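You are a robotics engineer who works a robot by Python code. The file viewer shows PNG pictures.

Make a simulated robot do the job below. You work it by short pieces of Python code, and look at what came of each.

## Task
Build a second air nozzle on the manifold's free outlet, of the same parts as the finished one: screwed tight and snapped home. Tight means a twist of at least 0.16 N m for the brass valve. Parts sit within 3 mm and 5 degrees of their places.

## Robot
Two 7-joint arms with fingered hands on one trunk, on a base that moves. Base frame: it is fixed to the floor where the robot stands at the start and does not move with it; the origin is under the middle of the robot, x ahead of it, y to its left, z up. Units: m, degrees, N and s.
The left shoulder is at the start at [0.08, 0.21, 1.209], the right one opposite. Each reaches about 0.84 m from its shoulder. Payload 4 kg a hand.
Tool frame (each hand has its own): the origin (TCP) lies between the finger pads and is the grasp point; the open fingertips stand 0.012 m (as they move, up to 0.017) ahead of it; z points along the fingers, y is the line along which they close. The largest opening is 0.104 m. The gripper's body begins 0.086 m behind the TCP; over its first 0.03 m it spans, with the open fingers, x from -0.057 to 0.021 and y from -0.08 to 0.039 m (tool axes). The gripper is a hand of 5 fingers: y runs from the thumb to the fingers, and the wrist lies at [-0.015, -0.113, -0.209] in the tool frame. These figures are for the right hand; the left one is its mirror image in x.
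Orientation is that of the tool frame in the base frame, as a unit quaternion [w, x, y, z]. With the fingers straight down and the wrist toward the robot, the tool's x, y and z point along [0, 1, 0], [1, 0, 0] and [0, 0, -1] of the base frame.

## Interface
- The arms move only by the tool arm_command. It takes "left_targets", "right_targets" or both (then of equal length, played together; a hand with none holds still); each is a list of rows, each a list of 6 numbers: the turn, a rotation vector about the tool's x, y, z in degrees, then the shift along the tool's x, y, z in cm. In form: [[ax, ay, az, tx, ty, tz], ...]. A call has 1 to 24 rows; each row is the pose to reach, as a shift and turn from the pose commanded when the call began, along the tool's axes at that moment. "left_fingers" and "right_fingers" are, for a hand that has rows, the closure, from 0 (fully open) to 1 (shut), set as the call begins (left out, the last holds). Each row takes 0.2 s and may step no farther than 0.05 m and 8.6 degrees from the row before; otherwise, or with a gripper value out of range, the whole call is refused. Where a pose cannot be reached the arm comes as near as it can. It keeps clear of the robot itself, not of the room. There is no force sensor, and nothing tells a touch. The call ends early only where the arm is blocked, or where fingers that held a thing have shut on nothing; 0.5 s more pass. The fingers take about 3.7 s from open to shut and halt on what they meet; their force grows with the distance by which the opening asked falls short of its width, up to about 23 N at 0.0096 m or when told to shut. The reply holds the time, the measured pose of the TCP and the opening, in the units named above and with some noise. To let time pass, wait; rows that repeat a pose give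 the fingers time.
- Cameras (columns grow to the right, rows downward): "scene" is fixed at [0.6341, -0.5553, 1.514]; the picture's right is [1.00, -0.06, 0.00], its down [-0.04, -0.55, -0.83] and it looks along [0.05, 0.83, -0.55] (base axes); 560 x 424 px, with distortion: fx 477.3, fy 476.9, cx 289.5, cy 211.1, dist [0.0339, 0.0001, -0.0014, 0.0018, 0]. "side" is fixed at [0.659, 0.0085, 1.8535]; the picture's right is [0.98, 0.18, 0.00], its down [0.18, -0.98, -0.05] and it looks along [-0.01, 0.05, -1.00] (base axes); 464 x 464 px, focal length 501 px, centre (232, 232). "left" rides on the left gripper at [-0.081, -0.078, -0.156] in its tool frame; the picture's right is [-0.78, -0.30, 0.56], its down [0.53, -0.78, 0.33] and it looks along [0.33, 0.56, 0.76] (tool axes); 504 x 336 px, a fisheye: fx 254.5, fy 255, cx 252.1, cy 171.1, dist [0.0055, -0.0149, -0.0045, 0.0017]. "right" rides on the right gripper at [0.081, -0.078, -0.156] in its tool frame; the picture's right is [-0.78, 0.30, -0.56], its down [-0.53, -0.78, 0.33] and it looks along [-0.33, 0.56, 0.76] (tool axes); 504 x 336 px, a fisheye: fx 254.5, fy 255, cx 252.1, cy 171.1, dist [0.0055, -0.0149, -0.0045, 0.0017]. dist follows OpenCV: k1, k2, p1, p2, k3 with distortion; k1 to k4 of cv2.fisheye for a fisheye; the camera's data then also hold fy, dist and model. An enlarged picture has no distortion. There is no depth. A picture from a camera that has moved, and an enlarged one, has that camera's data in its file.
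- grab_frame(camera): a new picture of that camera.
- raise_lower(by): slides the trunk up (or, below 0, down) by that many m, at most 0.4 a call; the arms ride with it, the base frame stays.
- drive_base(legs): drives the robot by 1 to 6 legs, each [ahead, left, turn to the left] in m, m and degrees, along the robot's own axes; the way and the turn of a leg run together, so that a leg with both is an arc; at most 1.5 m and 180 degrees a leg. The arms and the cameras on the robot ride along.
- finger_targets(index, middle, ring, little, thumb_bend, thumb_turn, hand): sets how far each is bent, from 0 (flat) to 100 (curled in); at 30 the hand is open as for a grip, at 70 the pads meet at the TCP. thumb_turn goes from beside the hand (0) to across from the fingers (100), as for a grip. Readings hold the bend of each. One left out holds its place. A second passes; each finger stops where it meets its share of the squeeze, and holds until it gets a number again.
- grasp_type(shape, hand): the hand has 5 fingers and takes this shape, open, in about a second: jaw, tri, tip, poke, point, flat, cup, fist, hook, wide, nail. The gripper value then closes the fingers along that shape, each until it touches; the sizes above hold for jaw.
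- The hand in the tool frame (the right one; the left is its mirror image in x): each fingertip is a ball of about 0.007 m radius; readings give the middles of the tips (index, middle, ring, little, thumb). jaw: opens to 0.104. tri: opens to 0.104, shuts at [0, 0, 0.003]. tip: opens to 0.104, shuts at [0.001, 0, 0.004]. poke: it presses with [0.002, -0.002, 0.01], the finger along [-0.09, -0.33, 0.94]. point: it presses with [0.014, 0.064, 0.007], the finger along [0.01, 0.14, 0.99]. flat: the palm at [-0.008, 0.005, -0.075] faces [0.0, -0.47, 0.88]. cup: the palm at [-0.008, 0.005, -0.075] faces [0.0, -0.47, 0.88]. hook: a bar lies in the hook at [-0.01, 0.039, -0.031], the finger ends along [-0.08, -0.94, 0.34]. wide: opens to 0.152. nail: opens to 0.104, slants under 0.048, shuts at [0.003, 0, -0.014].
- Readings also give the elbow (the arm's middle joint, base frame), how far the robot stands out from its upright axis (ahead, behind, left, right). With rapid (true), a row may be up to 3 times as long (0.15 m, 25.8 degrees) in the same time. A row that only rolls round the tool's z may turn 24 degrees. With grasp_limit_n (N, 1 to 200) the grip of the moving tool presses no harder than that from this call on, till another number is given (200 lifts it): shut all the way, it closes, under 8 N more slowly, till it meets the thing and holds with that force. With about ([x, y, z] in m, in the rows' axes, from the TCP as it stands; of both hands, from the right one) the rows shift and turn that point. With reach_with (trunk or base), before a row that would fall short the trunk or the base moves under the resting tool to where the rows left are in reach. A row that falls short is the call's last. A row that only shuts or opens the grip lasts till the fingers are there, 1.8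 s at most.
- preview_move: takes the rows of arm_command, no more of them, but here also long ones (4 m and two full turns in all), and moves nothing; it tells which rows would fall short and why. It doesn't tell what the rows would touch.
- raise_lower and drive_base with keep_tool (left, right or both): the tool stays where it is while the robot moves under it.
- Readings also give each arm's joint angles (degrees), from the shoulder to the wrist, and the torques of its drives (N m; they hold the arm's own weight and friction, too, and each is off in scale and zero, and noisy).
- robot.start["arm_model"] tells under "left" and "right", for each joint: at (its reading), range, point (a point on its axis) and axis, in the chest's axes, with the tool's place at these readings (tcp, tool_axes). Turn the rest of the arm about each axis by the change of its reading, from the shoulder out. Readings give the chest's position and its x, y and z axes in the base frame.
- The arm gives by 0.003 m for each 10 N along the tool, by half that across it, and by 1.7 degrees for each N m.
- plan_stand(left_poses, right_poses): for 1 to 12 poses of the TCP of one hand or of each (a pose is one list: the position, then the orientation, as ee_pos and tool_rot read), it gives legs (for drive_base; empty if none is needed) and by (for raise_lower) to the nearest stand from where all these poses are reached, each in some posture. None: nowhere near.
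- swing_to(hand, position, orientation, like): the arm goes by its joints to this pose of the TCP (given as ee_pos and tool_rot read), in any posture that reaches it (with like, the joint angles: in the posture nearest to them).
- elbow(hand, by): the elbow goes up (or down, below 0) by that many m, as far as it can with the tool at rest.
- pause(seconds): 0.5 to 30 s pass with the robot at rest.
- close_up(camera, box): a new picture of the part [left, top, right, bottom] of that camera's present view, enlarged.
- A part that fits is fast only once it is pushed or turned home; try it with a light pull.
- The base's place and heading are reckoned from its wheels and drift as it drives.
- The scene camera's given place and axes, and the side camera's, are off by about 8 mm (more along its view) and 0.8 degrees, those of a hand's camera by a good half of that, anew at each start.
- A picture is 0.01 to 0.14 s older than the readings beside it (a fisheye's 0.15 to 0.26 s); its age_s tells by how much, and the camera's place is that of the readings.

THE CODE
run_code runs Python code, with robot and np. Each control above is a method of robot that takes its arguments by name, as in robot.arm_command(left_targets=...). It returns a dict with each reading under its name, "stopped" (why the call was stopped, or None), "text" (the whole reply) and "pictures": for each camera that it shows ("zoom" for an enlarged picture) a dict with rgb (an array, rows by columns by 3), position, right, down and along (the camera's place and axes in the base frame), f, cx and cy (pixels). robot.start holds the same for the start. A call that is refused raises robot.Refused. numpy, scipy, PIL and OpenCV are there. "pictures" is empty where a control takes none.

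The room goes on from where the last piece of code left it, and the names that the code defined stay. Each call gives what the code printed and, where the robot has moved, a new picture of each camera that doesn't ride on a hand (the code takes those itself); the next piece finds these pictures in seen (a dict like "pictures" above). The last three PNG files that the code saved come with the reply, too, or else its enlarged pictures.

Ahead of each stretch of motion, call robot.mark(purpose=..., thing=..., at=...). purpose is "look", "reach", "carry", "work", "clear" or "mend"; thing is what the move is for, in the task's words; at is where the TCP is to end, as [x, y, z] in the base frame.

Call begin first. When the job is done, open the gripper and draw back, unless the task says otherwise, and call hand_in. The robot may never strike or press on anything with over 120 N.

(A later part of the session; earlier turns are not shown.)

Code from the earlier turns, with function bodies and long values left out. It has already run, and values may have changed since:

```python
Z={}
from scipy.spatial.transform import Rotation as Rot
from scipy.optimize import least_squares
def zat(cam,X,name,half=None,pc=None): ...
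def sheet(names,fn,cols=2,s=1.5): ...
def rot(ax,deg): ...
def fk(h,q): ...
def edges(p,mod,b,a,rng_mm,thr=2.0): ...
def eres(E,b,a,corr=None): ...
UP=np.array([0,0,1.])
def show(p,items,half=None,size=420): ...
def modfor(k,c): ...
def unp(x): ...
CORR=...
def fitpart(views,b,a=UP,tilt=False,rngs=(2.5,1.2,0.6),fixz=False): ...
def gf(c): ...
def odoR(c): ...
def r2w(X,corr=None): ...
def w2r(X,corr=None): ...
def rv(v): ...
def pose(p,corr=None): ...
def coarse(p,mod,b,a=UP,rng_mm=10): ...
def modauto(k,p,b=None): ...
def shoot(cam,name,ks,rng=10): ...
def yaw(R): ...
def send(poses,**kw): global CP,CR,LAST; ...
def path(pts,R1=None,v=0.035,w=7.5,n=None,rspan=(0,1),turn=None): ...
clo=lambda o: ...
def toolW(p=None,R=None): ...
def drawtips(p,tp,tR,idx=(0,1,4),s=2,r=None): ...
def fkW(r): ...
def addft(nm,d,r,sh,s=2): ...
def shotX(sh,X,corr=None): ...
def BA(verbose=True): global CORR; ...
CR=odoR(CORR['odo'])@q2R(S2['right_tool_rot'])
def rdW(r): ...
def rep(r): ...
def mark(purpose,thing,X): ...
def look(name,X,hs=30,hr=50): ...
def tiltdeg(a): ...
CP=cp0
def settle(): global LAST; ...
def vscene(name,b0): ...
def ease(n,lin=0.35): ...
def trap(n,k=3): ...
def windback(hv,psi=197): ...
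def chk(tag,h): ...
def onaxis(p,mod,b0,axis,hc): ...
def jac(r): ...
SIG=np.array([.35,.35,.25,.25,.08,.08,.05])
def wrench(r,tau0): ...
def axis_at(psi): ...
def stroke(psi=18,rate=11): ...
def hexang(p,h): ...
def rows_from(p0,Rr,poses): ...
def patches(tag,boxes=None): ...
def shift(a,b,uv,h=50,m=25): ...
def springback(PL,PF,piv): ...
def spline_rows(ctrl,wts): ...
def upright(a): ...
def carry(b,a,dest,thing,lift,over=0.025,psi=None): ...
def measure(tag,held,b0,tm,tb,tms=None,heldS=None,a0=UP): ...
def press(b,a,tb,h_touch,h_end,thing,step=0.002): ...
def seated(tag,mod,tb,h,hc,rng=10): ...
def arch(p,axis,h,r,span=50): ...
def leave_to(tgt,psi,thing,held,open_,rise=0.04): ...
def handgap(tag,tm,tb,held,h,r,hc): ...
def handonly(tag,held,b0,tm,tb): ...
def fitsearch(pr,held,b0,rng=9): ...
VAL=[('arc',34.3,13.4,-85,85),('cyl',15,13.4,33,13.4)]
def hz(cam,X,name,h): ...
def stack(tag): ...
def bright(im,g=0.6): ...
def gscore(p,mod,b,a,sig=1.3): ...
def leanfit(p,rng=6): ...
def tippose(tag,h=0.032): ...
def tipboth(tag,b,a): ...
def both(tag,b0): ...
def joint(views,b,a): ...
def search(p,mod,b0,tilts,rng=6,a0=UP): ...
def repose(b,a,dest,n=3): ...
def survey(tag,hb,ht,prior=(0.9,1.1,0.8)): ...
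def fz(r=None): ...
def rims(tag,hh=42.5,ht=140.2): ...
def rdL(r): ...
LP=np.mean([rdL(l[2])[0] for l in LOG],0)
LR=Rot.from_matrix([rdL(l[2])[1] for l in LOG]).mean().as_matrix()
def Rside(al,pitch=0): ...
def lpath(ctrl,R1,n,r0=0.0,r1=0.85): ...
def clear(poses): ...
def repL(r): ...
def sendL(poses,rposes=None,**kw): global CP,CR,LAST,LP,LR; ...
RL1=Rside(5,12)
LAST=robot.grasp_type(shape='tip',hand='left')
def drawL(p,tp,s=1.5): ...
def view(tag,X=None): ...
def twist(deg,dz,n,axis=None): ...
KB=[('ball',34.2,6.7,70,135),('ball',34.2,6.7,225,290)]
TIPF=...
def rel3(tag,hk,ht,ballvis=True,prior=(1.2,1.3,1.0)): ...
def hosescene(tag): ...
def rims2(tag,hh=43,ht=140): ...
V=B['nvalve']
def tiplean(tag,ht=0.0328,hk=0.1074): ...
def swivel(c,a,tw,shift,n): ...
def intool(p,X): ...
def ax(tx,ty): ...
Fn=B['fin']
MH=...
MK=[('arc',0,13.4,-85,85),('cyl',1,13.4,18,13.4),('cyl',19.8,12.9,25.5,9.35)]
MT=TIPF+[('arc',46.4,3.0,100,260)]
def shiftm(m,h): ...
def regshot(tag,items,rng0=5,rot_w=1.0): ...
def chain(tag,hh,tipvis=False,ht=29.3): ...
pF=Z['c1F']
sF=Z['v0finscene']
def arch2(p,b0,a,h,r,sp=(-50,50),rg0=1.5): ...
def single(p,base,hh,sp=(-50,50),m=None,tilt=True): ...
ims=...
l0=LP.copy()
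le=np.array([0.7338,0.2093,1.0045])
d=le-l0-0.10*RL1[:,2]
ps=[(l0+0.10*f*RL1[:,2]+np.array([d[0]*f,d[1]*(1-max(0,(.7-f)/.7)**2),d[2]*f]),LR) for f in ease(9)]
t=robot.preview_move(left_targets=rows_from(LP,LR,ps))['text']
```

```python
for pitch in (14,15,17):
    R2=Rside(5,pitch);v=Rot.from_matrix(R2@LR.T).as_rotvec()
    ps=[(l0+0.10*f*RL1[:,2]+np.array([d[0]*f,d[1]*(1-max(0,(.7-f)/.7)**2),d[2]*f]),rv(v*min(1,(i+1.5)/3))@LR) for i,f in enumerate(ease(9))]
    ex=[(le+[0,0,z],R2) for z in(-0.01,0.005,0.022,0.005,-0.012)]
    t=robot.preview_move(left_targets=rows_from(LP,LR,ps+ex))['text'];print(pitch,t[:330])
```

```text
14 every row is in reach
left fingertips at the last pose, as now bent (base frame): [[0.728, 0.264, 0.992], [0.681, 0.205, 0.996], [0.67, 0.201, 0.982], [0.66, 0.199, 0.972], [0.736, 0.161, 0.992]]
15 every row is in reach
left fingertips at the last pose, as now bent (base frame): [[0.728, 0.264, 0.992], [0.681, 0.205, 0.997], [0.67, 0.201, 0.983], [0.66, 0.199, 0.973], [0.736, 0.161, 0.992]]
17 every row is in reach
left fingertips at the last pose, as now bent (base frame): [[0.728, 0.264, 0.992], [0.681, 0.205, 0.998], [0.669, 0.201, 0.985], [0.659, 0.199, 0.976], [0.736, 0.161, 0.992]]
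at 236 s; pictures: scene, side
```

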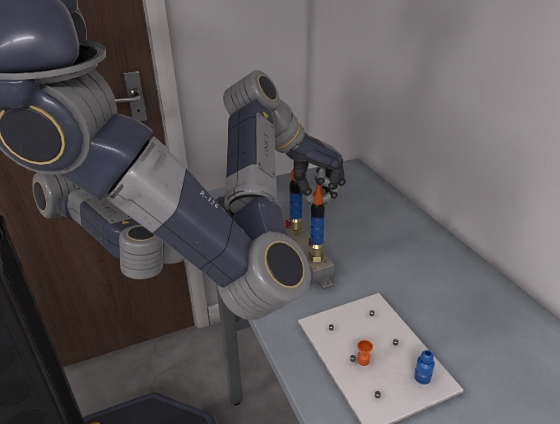

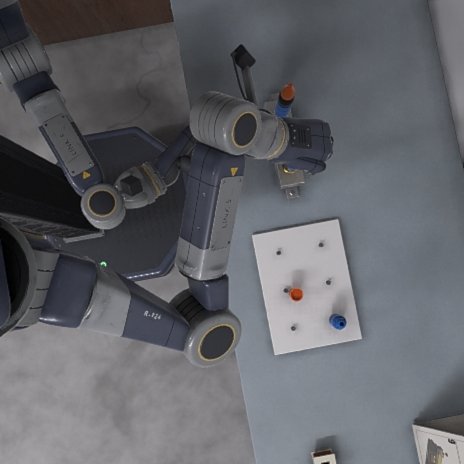

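```python
R2=Rside(5,15);v=Rot.from_matrix(R2@LR.T).as_rotvec()
ps=[(l0+0.10*f*RL1[:,2]+np.array([d[0]*f,d[1]*(1-max(0,(.7-f)/.7)**2),d[2]*f]),rv(v*min(1,(i+1.5)/3))@LR) for i,f in enumerate(ease(9))]
mark('mend','black reducer',le);sendL(ps,left_fingers=clo(0.042));print(fz())
view('z22',V+[0,0,0.125]);rims2('z22',43.5,137.5)
```

```text
L t 238.4 stop None cmd [0.7338 0.2093 1.0045] err mm [-0.6 -0.6  1.2] rot err [ 0.24  0.06 -0.11] open 0.043
  q [76.9, -27.6, -121.3, 72.4, -101.6, -70.9, 169.1] tau [-0.14, -6.04, -3.64, 5.47, -1.12, 0.21, 0.13] elbow [0.2625, 0.2142, 1.0414] tips [[0.2, 27.8, 4.3], [8.8, -4.5, -47.1], [25.5, -7.1, -54.7], [36.6, -8.8, -61.5], [0.5, -28.5, 3.7]]
t 238.4 stop None cmd [0.7364 0.2078 1.033 ] err mm [-0.4  0.3  1.4] fk err [-2.2 -2.5  3.3] rot err [ 0.02  0.02 -0.23] yaw 13.9 open 0.0121
  q [26.6, 48.2, -74.4, 109.8, 12.7, -102.3, 61.2] tau [-0.02, 8.86, 3.69, 2.93, -0.8, 0.37, 0.09] elbow [0.6243, -0.0895, 1.1042] chest z 1.31
  bend [68.0, 69.0, 100.0, 100.0, 63.0, 100.0] tips [[7.2, 11.5, 2.3], [-10.2, 9.5, 3.0], [-1.0, -15.9, 2.0]]
[ 0.1 -1.1  0.9]
rims: hose 43.92 tip 137.04 (+28.25 over reducer; home 29.5)
at 238 s; pictures: scene, side, a.png, b.png
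```

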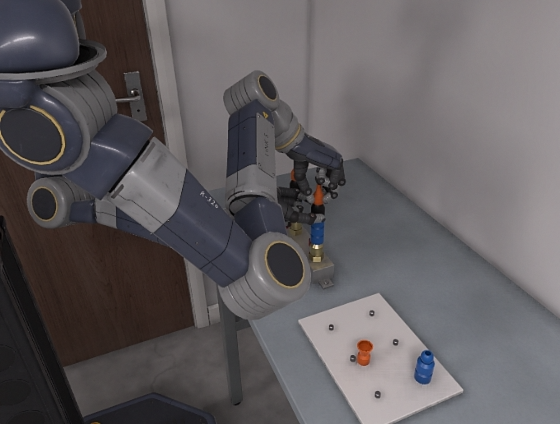

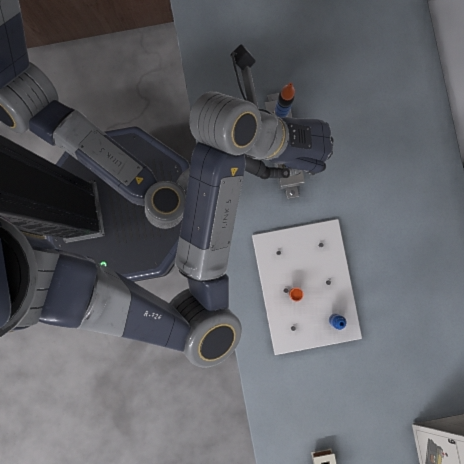

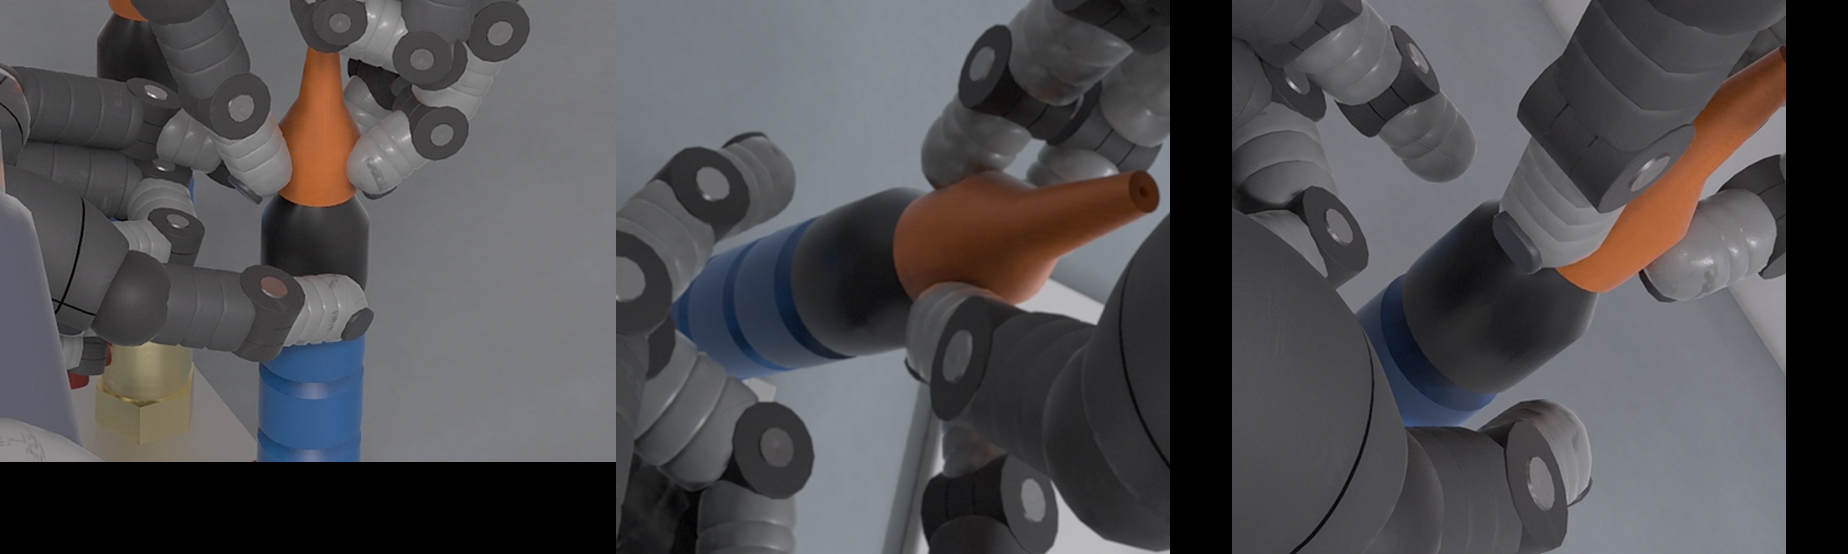

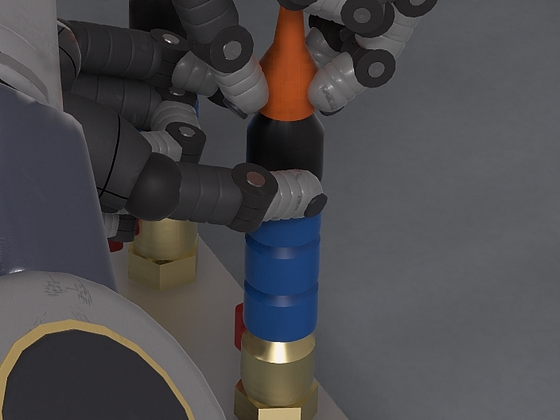

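```python
cb=V+np.array([-0.4,-0.6,143])/1e3;c0=CP.copy();r0=CR.copy();l0=LP.copy();rp=[];lp=[]
for tw,dz,dl in [(0,0,0)]*5+[(0.5,2,1.2),(2,4.5,2.6),(4,7,4),(6,9.5,5),(8,12,5.6),(9.5,14,6),(10,15,6)]:
    D=rot(UP,tw);rp.append((cb+D@(c0-cb)+np.array([0.02*dz,0.04*dz,dz])/1e3,D@r0));lp.append((l0+np.array([0,0,-dl])/1e3,LR))
mark('mend','pointed orange tip',rp[-1][0])
sendL(lp,rposes=rp,left_fingers=1.0);print(fz())
h,ht=rims2('z23',44,149)
b,a,k0=rel3('z23',(h+64.87)/1e3,(ht-h-64.87)/1e3,ballvis=False)
print('in tool',intool(Z['z23r'],b+0.007*a))
```

```text
L t 242.6 stop None cmd [0.7338 0.2093 0.9985] err mm [-1.3 -1.5  3. ] rot err [ 0.19 -0.27 -0.01] open 0.0196
  q [77.1, -27.4, -121.3, 71.5, -102.1, -70.9, 170.3] tau [-0.98, -5.13, -2.44, 2.52, -0.02, 0.37, -0.07] elbow [0.2633, 0.2158, 1.0362] tips [[-1.8, 15.1, 4.2], [9.1, -2.3, -58.4], [25.7, -3.5, -65.9], [37.1, -5.8, -70.9], [-1.8, -18.4, 2.8]]
t 242.6 stop None cmd [0.7369 0.2085 1.048 ] err mm [-0.  -0.2  1.1] fk err [-2.8 -2.4  3.7] rot err [-0.14  0.    0.2 ] yaw 24.3 open 0.0114
  q [30.3, 49.8, -73.4, 112.3, 18.7, -97.5, 51.4] tau [-0.36, 9.18, 3.76, 3.07, -0.64, 0.56, 0.01] elbow [0.6271, -0.1049, 1.1125] chest z 1.3101
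  bend [68.0, 68.0, 100.0, 100.0, 63.0, 100.0] tips [[7.8, 11.0, 2.9], [-7.9, 10.0, 4.0], [-2.2, -17.1, 2.7]]
[-0.4 -0.5  1.2]
rims: hose 42.48 tip 152.18 (+44.83 over reducer; home 29.5)
scene reducer seen at [ 0.1 -0.2 -0.5] [0.08] tip [-0.33  1.09 45.16] [-0.42 -2.72] 47 [0.11]
right reducer seen at [-0.6 -1.3 -0.4] [0.06] tip [-0.09 -0.37 44.47] [0.05 1.56] 60 [0.06]
left reducer seen at [ 0.3 -1.5 -2.6] [0.08] tip [-0.35 -0.5  45.31] [-1.06 -0.18] 41 [0.1]
TIP rel. reducer foot [-0.38 -0.33 45.06] tilt [0.13 1.51] [0.24, 0.15, 0.25]
in tool [ 0.09 -3.49  6.63]
at 243 s; pictures: scene, side, b.png, a.png
```

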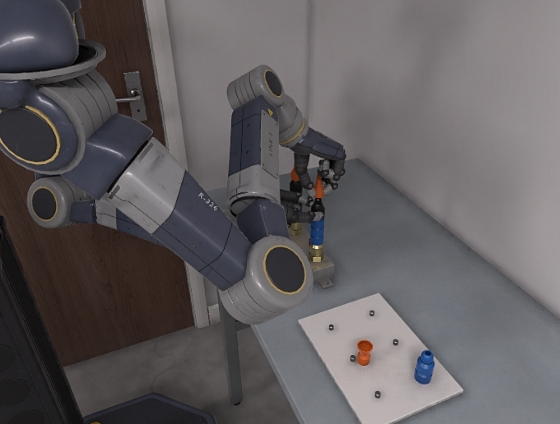

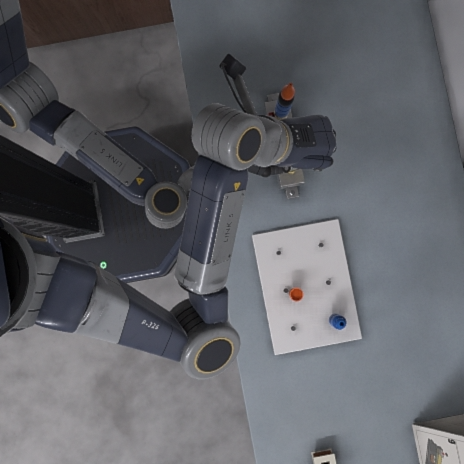

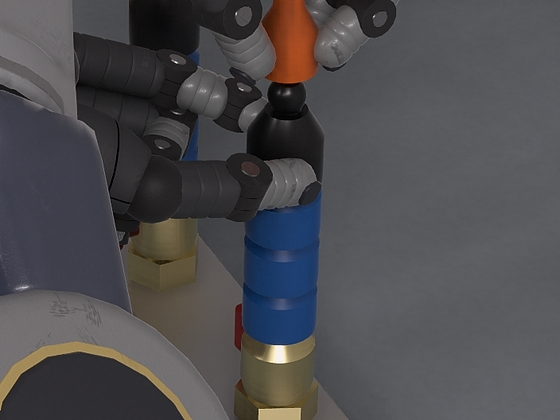

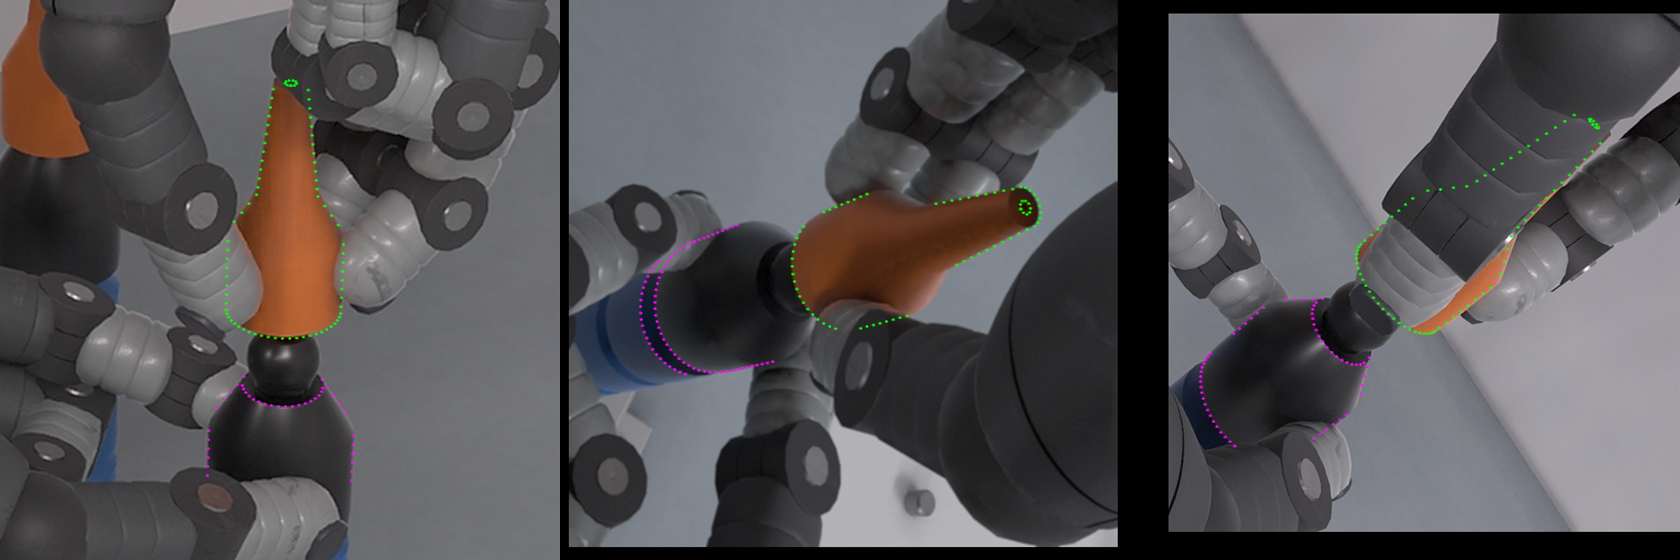

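```python
tauL=np.array([-0.14,-6.04,-3.64,5.47,-1.12,0.21,0.13])
def fzL(r=None):
    r=r or LAST;t,R,pts,axs=fk('left',r['left_joint angles']);A=np.array(r['chest axes']).T;J=A@np.cross(axs,t-pts).T
    return np.linalg.lstsq(J.T/SIG[:,None],(np.array(r['left_joint torques'])-tauL)/SIG,rcond=None)[0].round(1),((r2w(np.array(r['chest position'])+A@t)-LP)*1e3).round(1)
print('left F, fk err',fzL())
l0=LP.copy()
lp=[(l0+[0,0,z/1e3],LR) for z in (-1.5,-3,-3.8)]
mark('work','blue hose',lp[-1][0]);sendL(lp);print('left F, fk err',fzL());rims2('z24',42.5,152)
lp=[(l0+[0,0,z/1e3],LR) for z in (-1.8,0.5,2.3,3.2)]
mark('work','blue hose',lp[-1][0]);sendL(lp);print('left F, fk err',fzL());rims2('z25',42.5,152);hosescene('z25h');
```

```text
left F, fk err (array([ 0. , -1. , -5.8]), array([-4.1, -2.3,  5. ]))
L t 243.6 stop None cmd [0.7338 0.2093 0.9947] err mm [-1.5  0.   5.2] rot err [ 0.36 -0.51 -0.04] open 0.0196
  q [77.3, -27.3, -121.3, 71.0, -102.5, -70.8, 171.0] tau [-0.8, -3.84, -0.55, 0.45, 1.32, 0.3, -0.18] elbow [0.2625, 0.2157, 1.0396] tips [[-1.8, 15.1, 4.2], [9.1, -2.3, -58.4], [25.7, -3.5, -65.9], [37.1, -5.8, -70.9], [-3.4, -18.6, 3.5]]
t 243.6 stop None cmd [0.7369 0.2085 1.048 ] err mm [0.6 0.2 1.3] fk err [-2.8 -2.5  2.7] rot err [-0.14  0.    0.04] yaw 24.2 open 0.0114
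  q [30.4, 49.7, -73.4, 112.2, 18.6, -97.4, 51.3] tau [-0.31, 9.03, 3.53, 2.6, -0.65, 0.53, 0.05] elbow [0.6241, -0.1048, 1.1102] chest z 1.3094
  bend [68.0, 68.0, 100.0, 100.0, 63.0, 100.0] tips [[7.8, 11.0, 2.9], [-7.9, 10.0, 4.0], [-0.3, -16.9, 3.0]]
left F, fk err (array([  0.8,  -0.1, -12.2]), array([-4.3, -1.3,  6.6]))
rims: hose 42.47 tip 151.9 (+44.56 over reducer; home 29.5)
L t 244.6 stop None cmd [0.7338 0.2093 1.0017] err mm [-0.5  0.   0.2] rot err [ 0.09 -0.11 -0.09] open 0.0197
  q [76.9, -27.4, -121.0, 71.9, -101.9, -70.7, 169.8] tau [0.31, -6.07, -2.26, 4.19, -0.6, 0.21, 0.04] elbow [0.2623, 0.2177, 1.0388] tips [[-1.8, 15.1, 4.2], [9.1, -2.3, -58.4], [25.7, -3.5, -65.9], [37.1, -5.8, -70.9], [-0.8, -19.5, 2.2]]
t 244.6 stop None cmd [0.7369 0.2085 1.048 ] err mm [ 1.  -0.2  1.4] fk err [-2.3 -2.7  2. ] rot err [-0.14  0.    0.04] yaw 24.2 open 0.0114
  q [30.3, 49.8, -73.4, 112.3, 18.6, -97.6, 51.4] tau [-0.45, 9.26, 3.83, 2.74, -0.66, 0.48, 0.08] elbow [0.6241, -0.1048, 1.1102] chest z 1.3084
  bend [68.0, 68.0, 100.0, 100.0, 63.0, 100.0] tips [[7.8, 11.0, 2.9], [-7.9, 10.0, 4.0], [-0.3, -16.9, 3.0]]
left F, fk err (array([ 1.5,  0.8, -3.1]), array([-3.9, -1.4,  0.6]))
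rims: hose 42.52 tip 151.81 (+44.42 over reducer; home 29.5)
rims: hose 42.58 reducer 110.15 (+67.57) tip 151.84 (+41.69)
hose [ 0.0319  0.0735 42.58  ] [ 0.05 -0.59] [0.08]
at 245 s; pictures: scene, side, b.png
```

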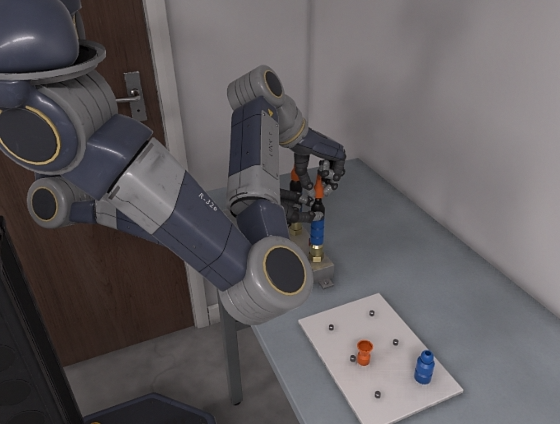

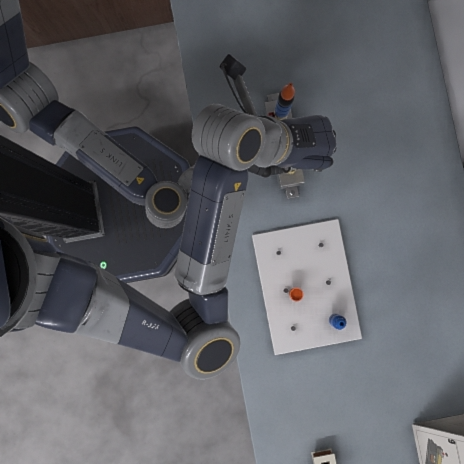

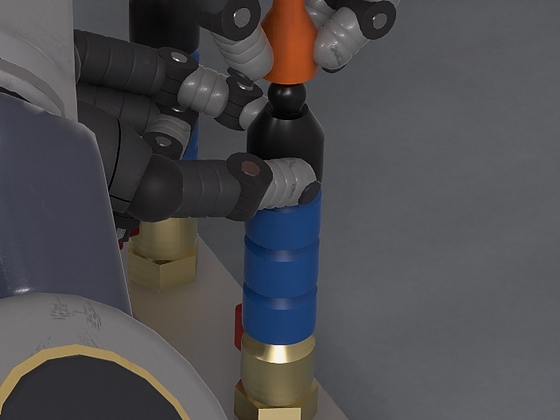

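```python
l0=LP.copy();c0=CP.copy()
lp=[(l0+np.array([-0.3*f,-0.2*f,4.2*f])/1e3,LR) for f in ease(4)];rp=[(c0+[0,0,0.018*f],CR) for f in ease(4)]
mark('work','blue hose',lp[-1][0]);sendL(lp,rposes=rp);print('left F, fk err',fzL());rims2('z26',43.5,170);hosescene('z26h');
```

```text
L t 246.3 stop None cmd [0.7335 0.2091 1.0059] err mm [-0.5  0.  -1.9] rot err [ 0.08 -0.02 -0.08] open 0.0196
  q [76.7, -27.6, -120.9, 72.6, -101.7, -70.6, 169.0] tau [0.07, -5.26, -3.1, 4.7, -1.13, 0.06, 0.08] elbow [0.2622, 0.2155, 1.0406] tips [[-1.4, 15.2, 4.3], [9.1, -2.3, -58.4], [25.7, -3.5, -65.9], [37.1, -5.8, -70.9], [0.1, -20.4, 2.7]]
t 246.3 stop None cmd [0.7369 0.2085 1.066 ] err mm [ 1.3 -1.3  1.1] fk err [-2.3 -2.8  1.7] rot err [-0.07  0.1  -0.05] yaw 24.1 open 0.0114
  q [28.7, 51.9, -70.4, 113.0, 20.9, -100.3, 51.1] tau [-0.15, 9.44, 3.59, 2.76, -0.64, 0.45, 0.08] elbow [0.638, -0.0962, 1.1202] chest z 1.3085
  bend [68.0, 68.0, 100.0, 100.0, 63.0, 100.0] tips [[7.8, 11.0, 2.9], [-8.2, 11.0, 2.3], [-0.3, -16.9, 3.0]]
left F, fk err (array([ 0. ,  0.7, -0.8]), array([-3. , -1.6,  0.1]))
rims: hose 44.87 tip 169.69 (+59.95 over reducer; home 29.5)
rims: hose 44.91 reducer 112.74 (+67.83) tip 153.37 (+40.63)
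hose [-0.0096  0.2856 44.91  ] [ 0.12 -1.08] [0.08]
at 246 s; pictures: scene, side, b.png
```

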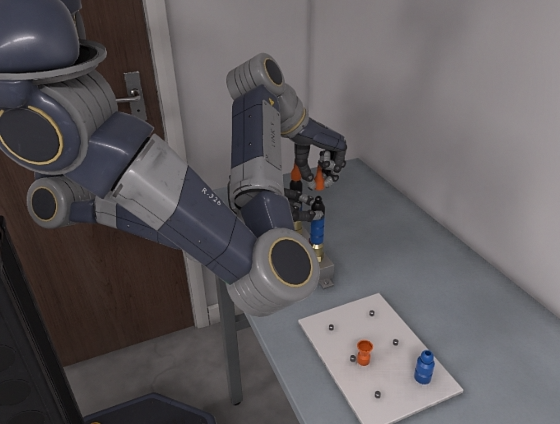

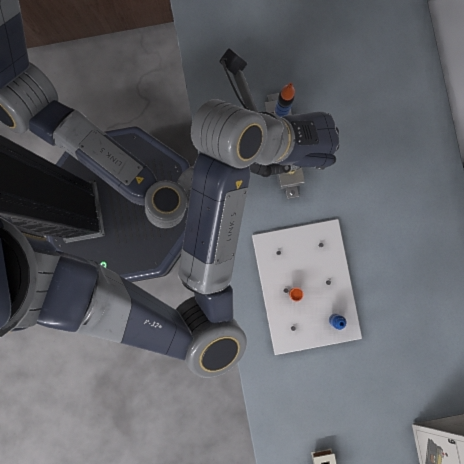

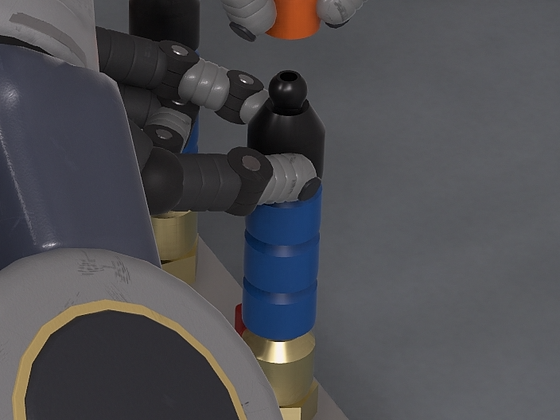

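```python
l0=LP.copy();c0=CP.copy()
lp=[(l0+np.array([0,0,38*f])/1e3,LR) for f in ease(6)];rp=[(c0+[0,0,0.032*f],CR) for f in ease(6)]
t=robot.preview_move(left_targets=rows_from(LP,LR,lp),right_targets=rows_from(CP,CR,rp))['text'];print(t[:300])
if 'every row' in t:
    mark('mend','blue hose',lp[-1][0]);sendL(lp,rposes=rp);print('left F, fk err',fzL())
    X=V+[0,0,0.085]
    pr=hz('right',X+[0,0,0.03],'z27r',60);ps_,_=zat('scene',X+[0,0,0.015],'z27s',42);pl=hz('left',X,'z27l',90)
    sheet([bright(p['rgb'],.7) for p in(ps_,pr,pl)],'a.png',3,1.1)
```

```text
every row is in reach
left fingertips at the last pose, as now bent (base frame): [[0.731, 0.228, 1.044], [0.67, 0.206, 1.051], [0.658, 0.202, 1.036], [0.651, 0.2, 1.027], [0.732, 0.193, 1.044]]
right fingertips at the last pose, as now bent (base frame): [[0.74, 0.224, 1.096], [0.746, 0.209, 1.097]
L t 248.0 stop None cmd [0.7335 0.2091 1.0439] err mm [ 0.8  0.5 -0.8] rot err [ 0.24  0.06 -0.11] open 0.0196
  q [76.4, -29.1, -122.1, 78.5, -100.3, -71.2, 161.7] tau [-0.12, -6.0, -3.44, 4.15, -1.13, 0.24, 0.18] elbow [0.2599, 0.2097, 1.0424] tips [[-1.4, 15.2, 4.3], [9.1, -2.3, -58.4], [25.7, -3.5, -65.9], [37.1, -5.8, -70.9], [0.1, -20.4, 2.7]]
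t 248.0 stop None cmd [0.7369 0.2085 1.098 ] err mm [ 0.7 -0.3  1.1] fk err [-2.1 -3.1  1.8] rot err [-0.07  0.1  -0.05] yaw 24.1 open 0.0114
  q [26.0, 56.7, -65.6, 113.5, 25.5, -104.9, 51.4] tau [-0.13, 9.92, 4.02, 1.72, -0.7, 0.62, 0.03] elbow [0.6538, -0.0878, 1.1379] chest z 1.3083
  bend [68.0, 68.0, 100.0, 100.0, 63.0, 100.0] tips [[7.8, 11.0, 2.9], [-8.2, 11.0, 2.3], [-0.3, -16.9, 3.0]]
left F, fk err (array([ 0.3, -0.2, -0.7]), array([-3. , -1.4,  0. ]))
at 248 s; pictures: scene, side, a.png
```

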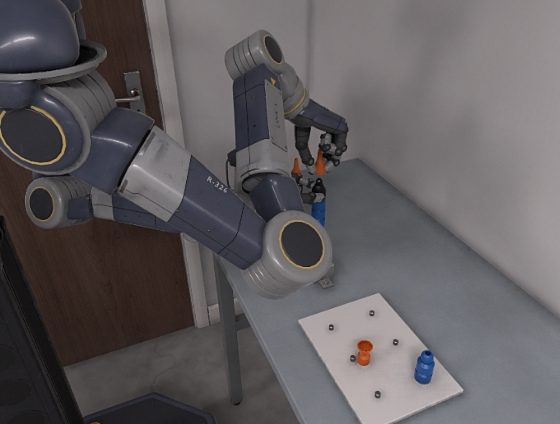

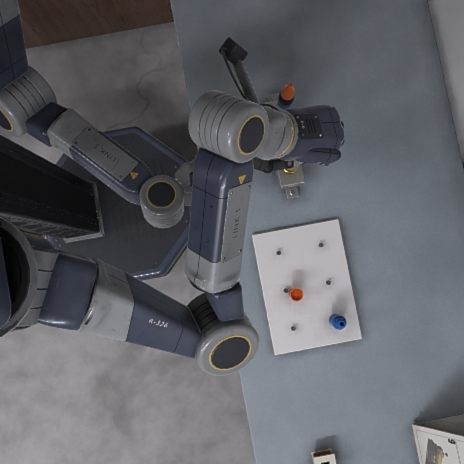

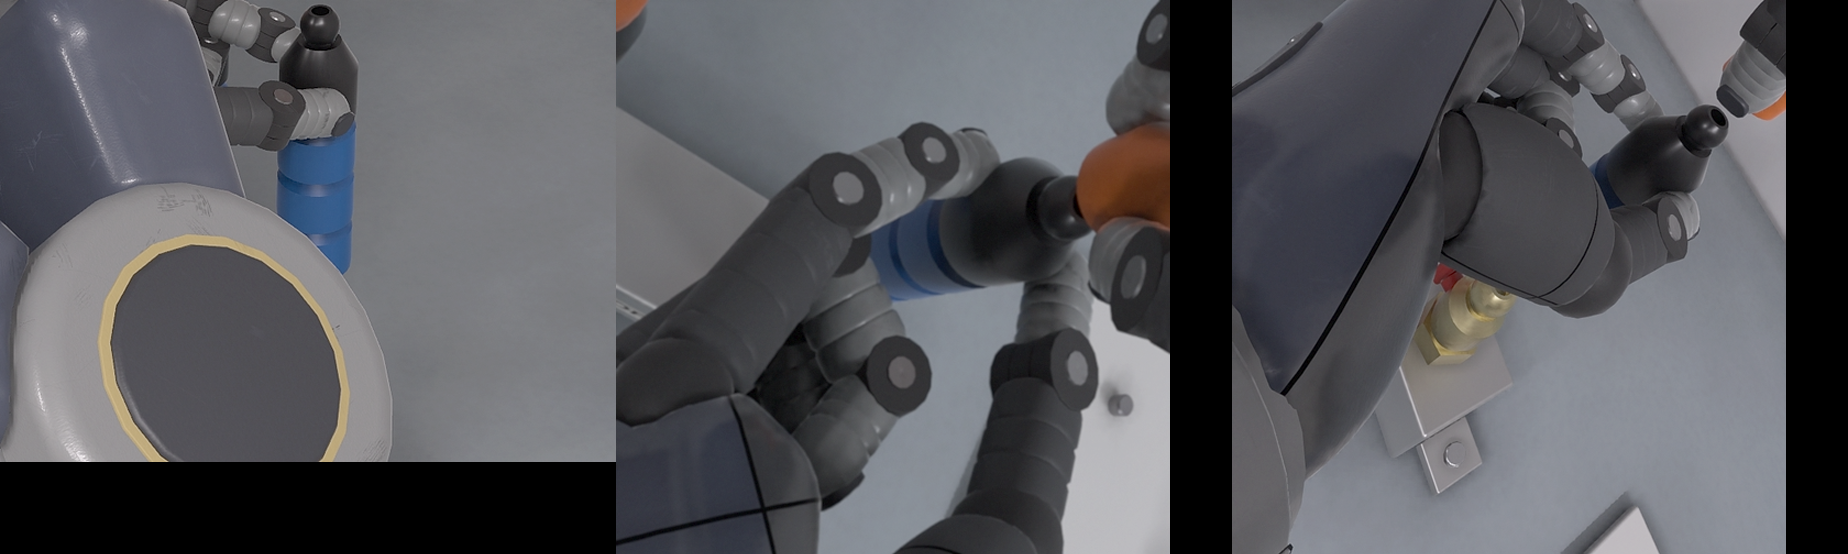

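```python
MS=MH+shiftm(MK[1:]+KB+[('arc',28.5,7.4,-85,85),('ball',34.2,6.7,-60,60),('arc',39.8,3.0,0,360)],64.87)
def hang(tag,hh):
    b0=V+[0,0,hh/1e3];X=b0+[0,0,0.052]
    pr=hz('right',X+[0,0,0.01],tag+'r',48);ps_,_=zat('scene',X,tag+'s',32);pl=hz('left',X+[0,0,0.025],tag+'l',50)
    pF=hz('right',Fn+[0,0,0.135],tag+'rF',45);regshot(tag+'R',[(pF,shiftm(MK,107.5)+shiftm(MT,136.9),Fn)],rot_w=10);pr['shot']=tag+'R'
    pF=hz('left',Fn+[0,0,0.145],tag+'lF',45);regshot(tag+'L',[(pF,shiftm(MK[2:],107.5)+shiftm(MT,136.9),Fn)],rot_w=10);pl['shot']=tag+'L'
    vs=[]
    for p in(ps_,pr,pl):
        n,b1,a1,e1=search(p,MS+[('arc',64.87,13.4,-80,80)],b0,(-2,0,2),4);vs.append((p,MS+[('arc',64.87,13.4,-80,80)],b1,a1));print(p['cam'],((b1-V)*1e3).round(1),tiltdeg(a1),n,e1)
    b,a,e=joint(vs[:2],b0,UP);print('scene+right',((b-V)*1e3).round(2),tiltdeg(a),e)
    b,a,e=joint(vs,b0,UP);print('all',((b-V)*1e3).round(2),tiltdeg(a),e)
    sheet([bright(show(v[0],[(v[1],b,a)],size=560),.75) for v in vs],'a.png',3,1);return b,a
bh,ah=hang('z27',83)
```

```text
shot z27R [ 1.32  1.13 -0.44  0.06  0.01 -0.  ] [0.05]
shot z27L [ 0.75  1.62  1.01  0.01  0.05 -0.  ] [0.07]
scene [ 1.3  2.4 83. ] [-0.45 -1.55] 185 [0.09]
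right [ 1.2  1.5 83.7] [-0.55 -1.27] 154 [0.09]
left [ 2.1  1.8 84.2] [-1.69 -2.25] 105 [0.11]
scene+right [ 1.26  1.55 83.47] [-0.49 -1.44] [0.1, 0.11]
all [ 1.31  1.63 83.43] [-0.51 -1.58] [0.12, 0.12, 0.21]
at 248 s; pictures: a.png
```

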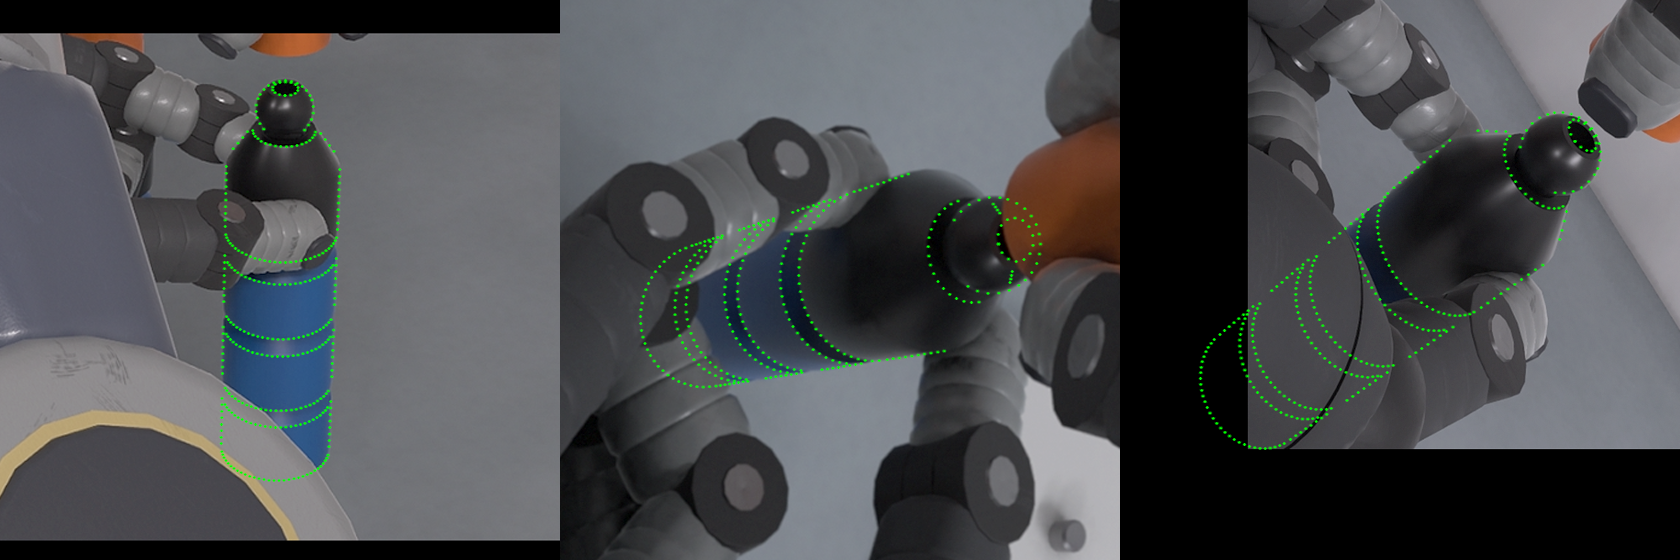

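```python
D=upright(ah);v=Rot.from_matrix(D).as_rotvec();l0=LP.copy();lr0=LR.copy();c0=CP.copy()
off=D@(LP-bh)+np.array([0.2,0,0])/1e3
lp=[];rp=[]
for f,h,dr in ((.3,80,2),(.75,72,9),(1,64,17),(1,58,24),(1,53,30),(1,49,35),(1,45.5,39),(1,42.5,42),(1,40,43.5),(1,37.7,44),(1,35.8,44),(1,34.5,44)):
    p=V+[0,0,h/1e3]+off;p[:2]=l0[:2]+(p[:2]-l0[:2])*f;lp.append((p,rv(v*f)@lr0));rp.append((c0+[0,0,-dr/1e3],CR))
t=robot.preview_move(left_targets=rows_from(LP,LR,lp),right_targets=rows_from(CP,CR,rp))['text'];print(t[:200])
if 'every row' in t:
    mark('work','blue hose',lp[-1][0]);sendL(lp,rposes=rp);print('left F, fk err',fzL());rims2('z28',42.5,157);hosescene('z28h');hang('z28',42.45)
```

```text
every row is in reach
left fingertips at the last pose, as now bent (base frame): [[0.731, 0.228, 0.995], [0.67, 0.206, 1.003], [0.658, 0.203, 0.988], [0.65, 0.2, 0.979], [0.732, 0.193, 0.996]]
right 
L t 250.7 stop None cmd [0.7331 0.2096 0.995 ] err mm [0.4 0.3 5.4] rot err [ 0.33 -0.37 -0.24] open 0.0195
  q [76.8, -27.3, -120.9, 72.3, -100.5, -70.3, 169.8] tau [-0.24, -3.78, -0.85, 1.06, 1.18, 0.05, -0.23] elbow [0.2601, 0.2154, 1.0375] tips [[-2.4, 15.2, 3.3], [9.1, -2.3, -58.4], [25.7, -3.5, -65.9], [37.1, -5.8, -70.9], [-2.9, -19.5, 2.9]]
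t 250.7 stop None cmd [0.7369 0.2085 1.054 ] err mm [-0.6 -0.9  1. ] fk err [-3.3 -2.   2. ] rot err [-0.04 -0.06  0.05] yaw 24.2 open 0.0106
  q [29.9, 50.8, -72.8, 112.5, 19.6, -98.3, 51.7] tau [-0.27, 9.15, 3.95, 2.52, -0.62, 0.49, 0.06] elbow [0.6358, -0.1026, 1.1128] chest z 1.3086
  bend [67.0, 68.0, 100.0, 100.0, 63.0, 100.0] tips [[10.1, 10.8, 3.6], [-8.3, 9.5, 3.7], [-0.7, -16.1, 3.1]]
left F, fk err (array([  0.6,   0.4, -11.4]), array([-3.8, -1.6,  4.9]))
rims: hose 42.55 tip 158.44 (+51.02 over reducer; home 29.5)
rims: hose 42.58 reducer 110.54 (+67.96) tip 155.22 (+44.68)
hose [ 0.0174  0.0632 42.58  ] [-0.05 -0.46] [0.08]
shot z28R [ 1.55  0.61 -0.91  0.11  0.03 -0.  ] [0.04]
shot z28L [ 0.26  2.87  0.53  0.03  0.   -0.  ] [0.04]
scene [-0.  -0.  42.4] [-0.   -0.15] 227 [0.08]
right [ 0.3  0.1 42.6] [-0.21  0.25] 160 [0.1]
left [ 0.8  0.3 42. ] [-0.43 -0.22] 104 [0.09]
scene+right [ 0.19  0.19 42.11] [-0.03  0.12] [0.1, 0.13]
all [ 0.22  0.25 42.08] [-0.04 -0.01] [0.11, 0.15, 0.19]
at 251 s; pictures: scene, side, b.png, a.png
```

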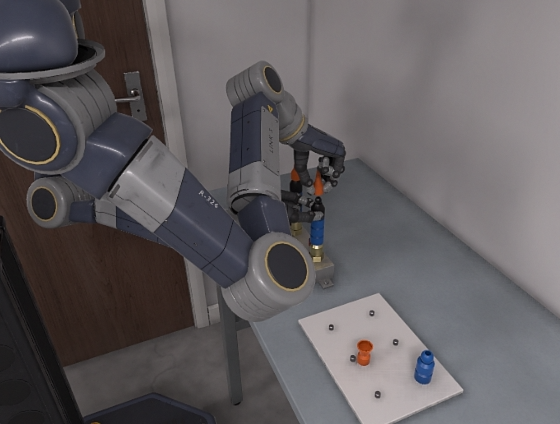

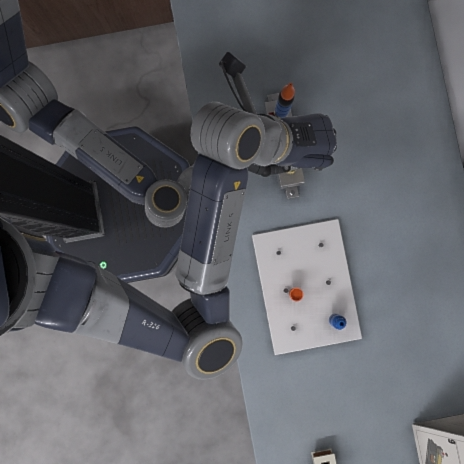

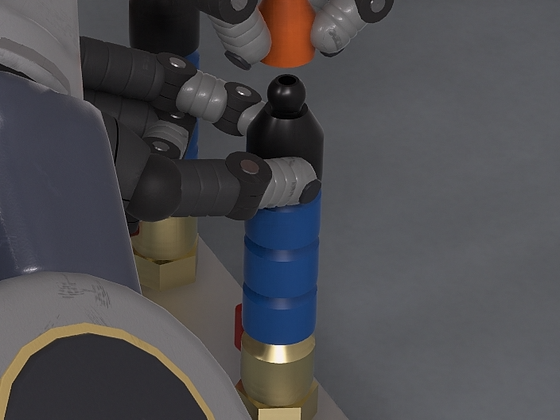

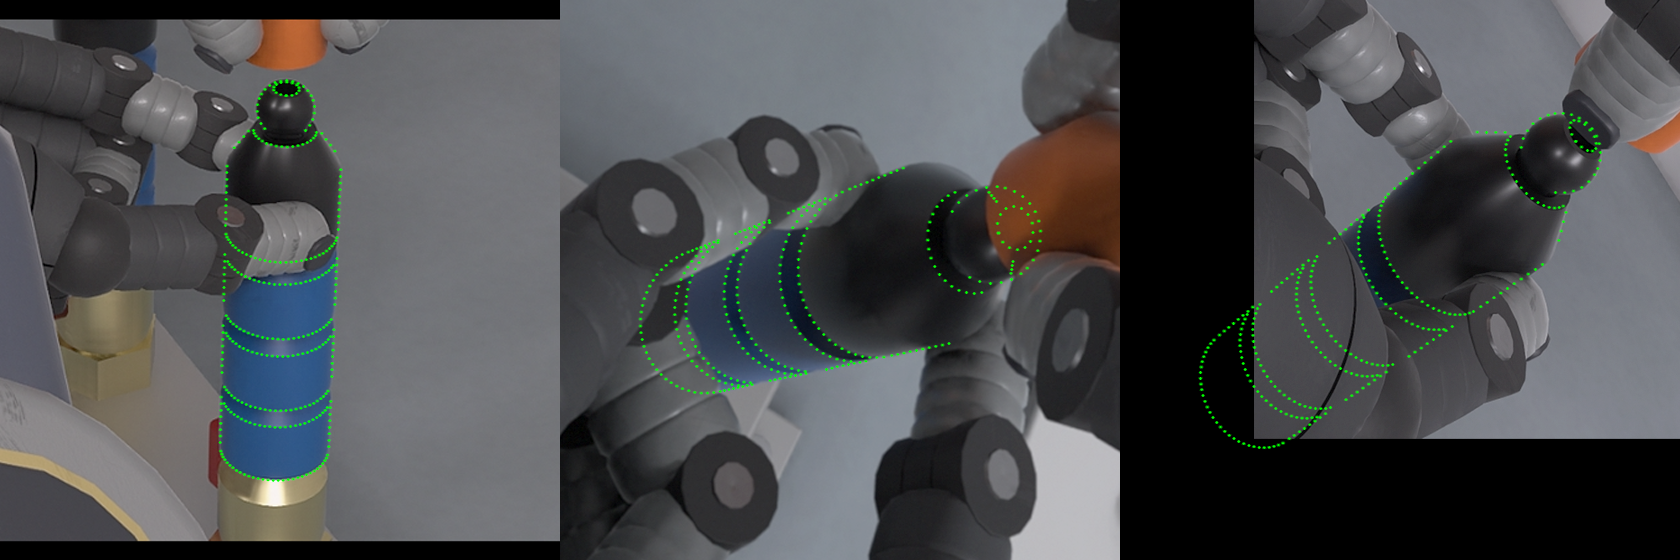

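```python
l0=LP.copy()
lp=[(np.r_[l0[:2]+np.array([-0.2,-0.1])*f/1e3,z],LR) for f,z in ((.3,0.9978),(.6,1.0008),(.9,1.0031),(1,1.0045))]
mark('work','blue hose',lp[-1][0]);sendL(lp);print('left F, fk err',fzL());rims2('z29',42.5,157);hosescene('z29h');
```

```text
L t 251.8 stop None cmd [0.7329 0.2095 1.0045] err mm [ 0.9  0.2 -1.1] rot err [ 0.05  0.61 -0.13] open 0.0195
  q [76.3, -27.7, -120.5, 73.6, -99.7, -70.5, 168.0] tau [0.16, -6.8, -4.32, 6.18, -1.99, 0.02, 0.31] elbow [0.2593, 0.2159, 1.0375] tips [[-1.0, 15.1, 3.8], [9.1, -2.3, -58.4], [25.7, -3.5, -65.9], [37.1, -5.8, -70.9], [-0.3, -20.1, 2.1]]
t 251.8 stop None cmd [0.7369 0.2085 1.054 ] err mm [ 0.6 -1.   1.4] fk err [-2.3 -1.7  3.1] rot err [-0.07  0.1   0.04] yaw 24.2 open 0.0106
  q [29.9, 50.8, -72.7, 112.6, 19.7, -98.5, 51.7] tau [-0.37, 9.24, 3.94, 2.81, -0.68, 0.44, 0.07] elbow [0.6358, -0.1026, 1.1128] chest z 1.3101
  bend [67.0, 68.0, 100.0, 100.0, 63.0, 100.0] tips [[10.1, 10.8, 3.6], [-8.3, 9.5, 3.7], [-0.7, -16.1, 3.1]]
left F, fk err (array([-1.4,  0.3,  3.8]), array([-3.4, -0.4,  0.7]))
rims: hose 42.54 tip 158.09 (+50.68 over reducer; home 29.5)
rims: hose 42.63 reducer 109.83 (+67.20) tip 155.23 (+45.40)
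hose [-0.0112  0.0033 42.63  ] [-0.1  -0.48] [0.07]
at 252 s; pictures: scene, side, b.png
```

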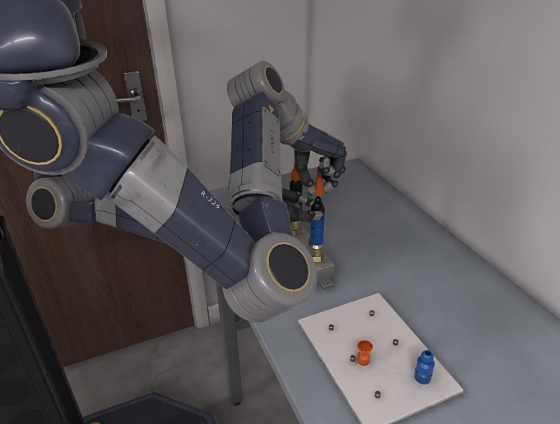

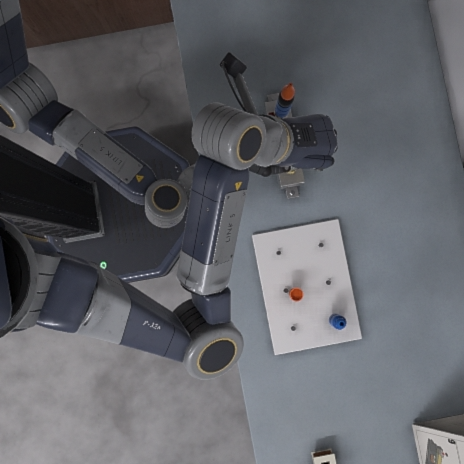

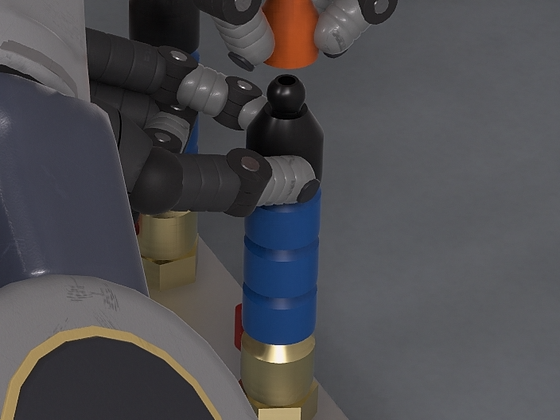

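```python
b,a,k0=rel3('z30',0.1074,0.051)
l0=LP.copy();rp=repose(b,a,k0+[0,0,0.0425],4)
lp=[(np.r_[l0[:2]+np.array([0.2,0])/1e3,z],LR) for z in (1.0028,1.0015,1.0012,1.0012)]
mark('carry','pointed orange tip',rp[-1][0]);sendL(lp,rposes=rp,left_fingers=clo(0.046));print(fz());F0=fz();rims2('z31',42.5,150)
b,a,k0=rel3('z31',0.1074,0.0425);print('in tool',intool(Z['z31r'],b+0.007*a))
```

```text
scene reducer seen at [-0.1 -0.1 -0.2] [0.09] tip [-0.51 -0.5  50.33] [1.07 5.32] 50 [0.08]
right reducer seen at [-0.3 -0.7 -0.2] [0.06] tip [-0.37  0.24 50.61] [-0.21  2.22] 57 [0.05]
left reducer seen at [ 1.3 -0.9 -0.2] [0.07] tip [ 0.21  0.13 50.53] [0.53 1.2 ] 40 [0.15]
TIP rel. reducer foot [-0.1   0.07 50.43] tilt [0.06 2.1 ] [0.13, 0.14, 0.31]
L t 253.7 stop None cmd [0.7331 0.2095 1.0012] err mm [-1.8 -0.4  0.3] rot err [ 0.16  0.2  -0.06] open 0.0466
  q [76.5, -27.7, -120.5, 73.1, -100.0, -70.4, 168.6] tau [-0.08, -6.35, -3.65, 4.47, -1.11, 0.3, 0.09] elbow [0.262, 0.2177, 1.0371] tips [[0.1, 29.4, 3.8], [8.6, -3.8, -48.4], [24.5, -6.5, -55.5], [36.2, -8.2, -61.2], [-0.4, -30.7, 3.2]]
t 253.7 stop None cmd [0.7369 0.208  1.0461] err mm [-0.7 -1.3  1.2] fk err [-4.2 -2.2  2. ] rot err [-0.1   0.18  0.01] yaw 24.1 open 0.0106
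  q [32.5, 48.3, -74.2, 113.4, 18.3, -95.4, 51.5] tau [-0.2, 8.77, 3.66, 2.96, -0.66, 0.55, 0.08] elbow [0.6183, -0.112, 1.1077] chest z 1.3091
  bend [67.0, 69.0, 100.0, 100.0, 63.0, 100.0] tips [[9.0, 10.8, 3.7], [-7.6, 8.6, 2.3], [3.6, -16.9, 2.8]]
[-0.  -0.3  0.5]
rims: hose 42.53 tip 149.77 (+42.37 over reducer; home 29.5)
scene reducer seen at [ 0.1 -0.  -0.5] [0.09] tip [-2.21  0.53 42.51] [0.51 1.26] 44 [0.09]
right reducer seen at [-0.6 -1.  -0.7] [0.05] tip [-1.25  0.79 41.27] [ 0.81 -0.9 ] 60 [0.07]
left reducer seen at [ 0.6 -2.1 -2.1] [0.09] tip [-1.1   1.12 42.25] [-1.6  -1.78] 36 [0.09]
TIP rel. reducer foot [-2.08  0.78 42.53] tilt [ 0.35 -0.35] [0.16, 0.09, 0.24]
in tool [ 1.43 -3.23  7.86]
at 254 s; pictures: scene, side, b.png, a.png
```

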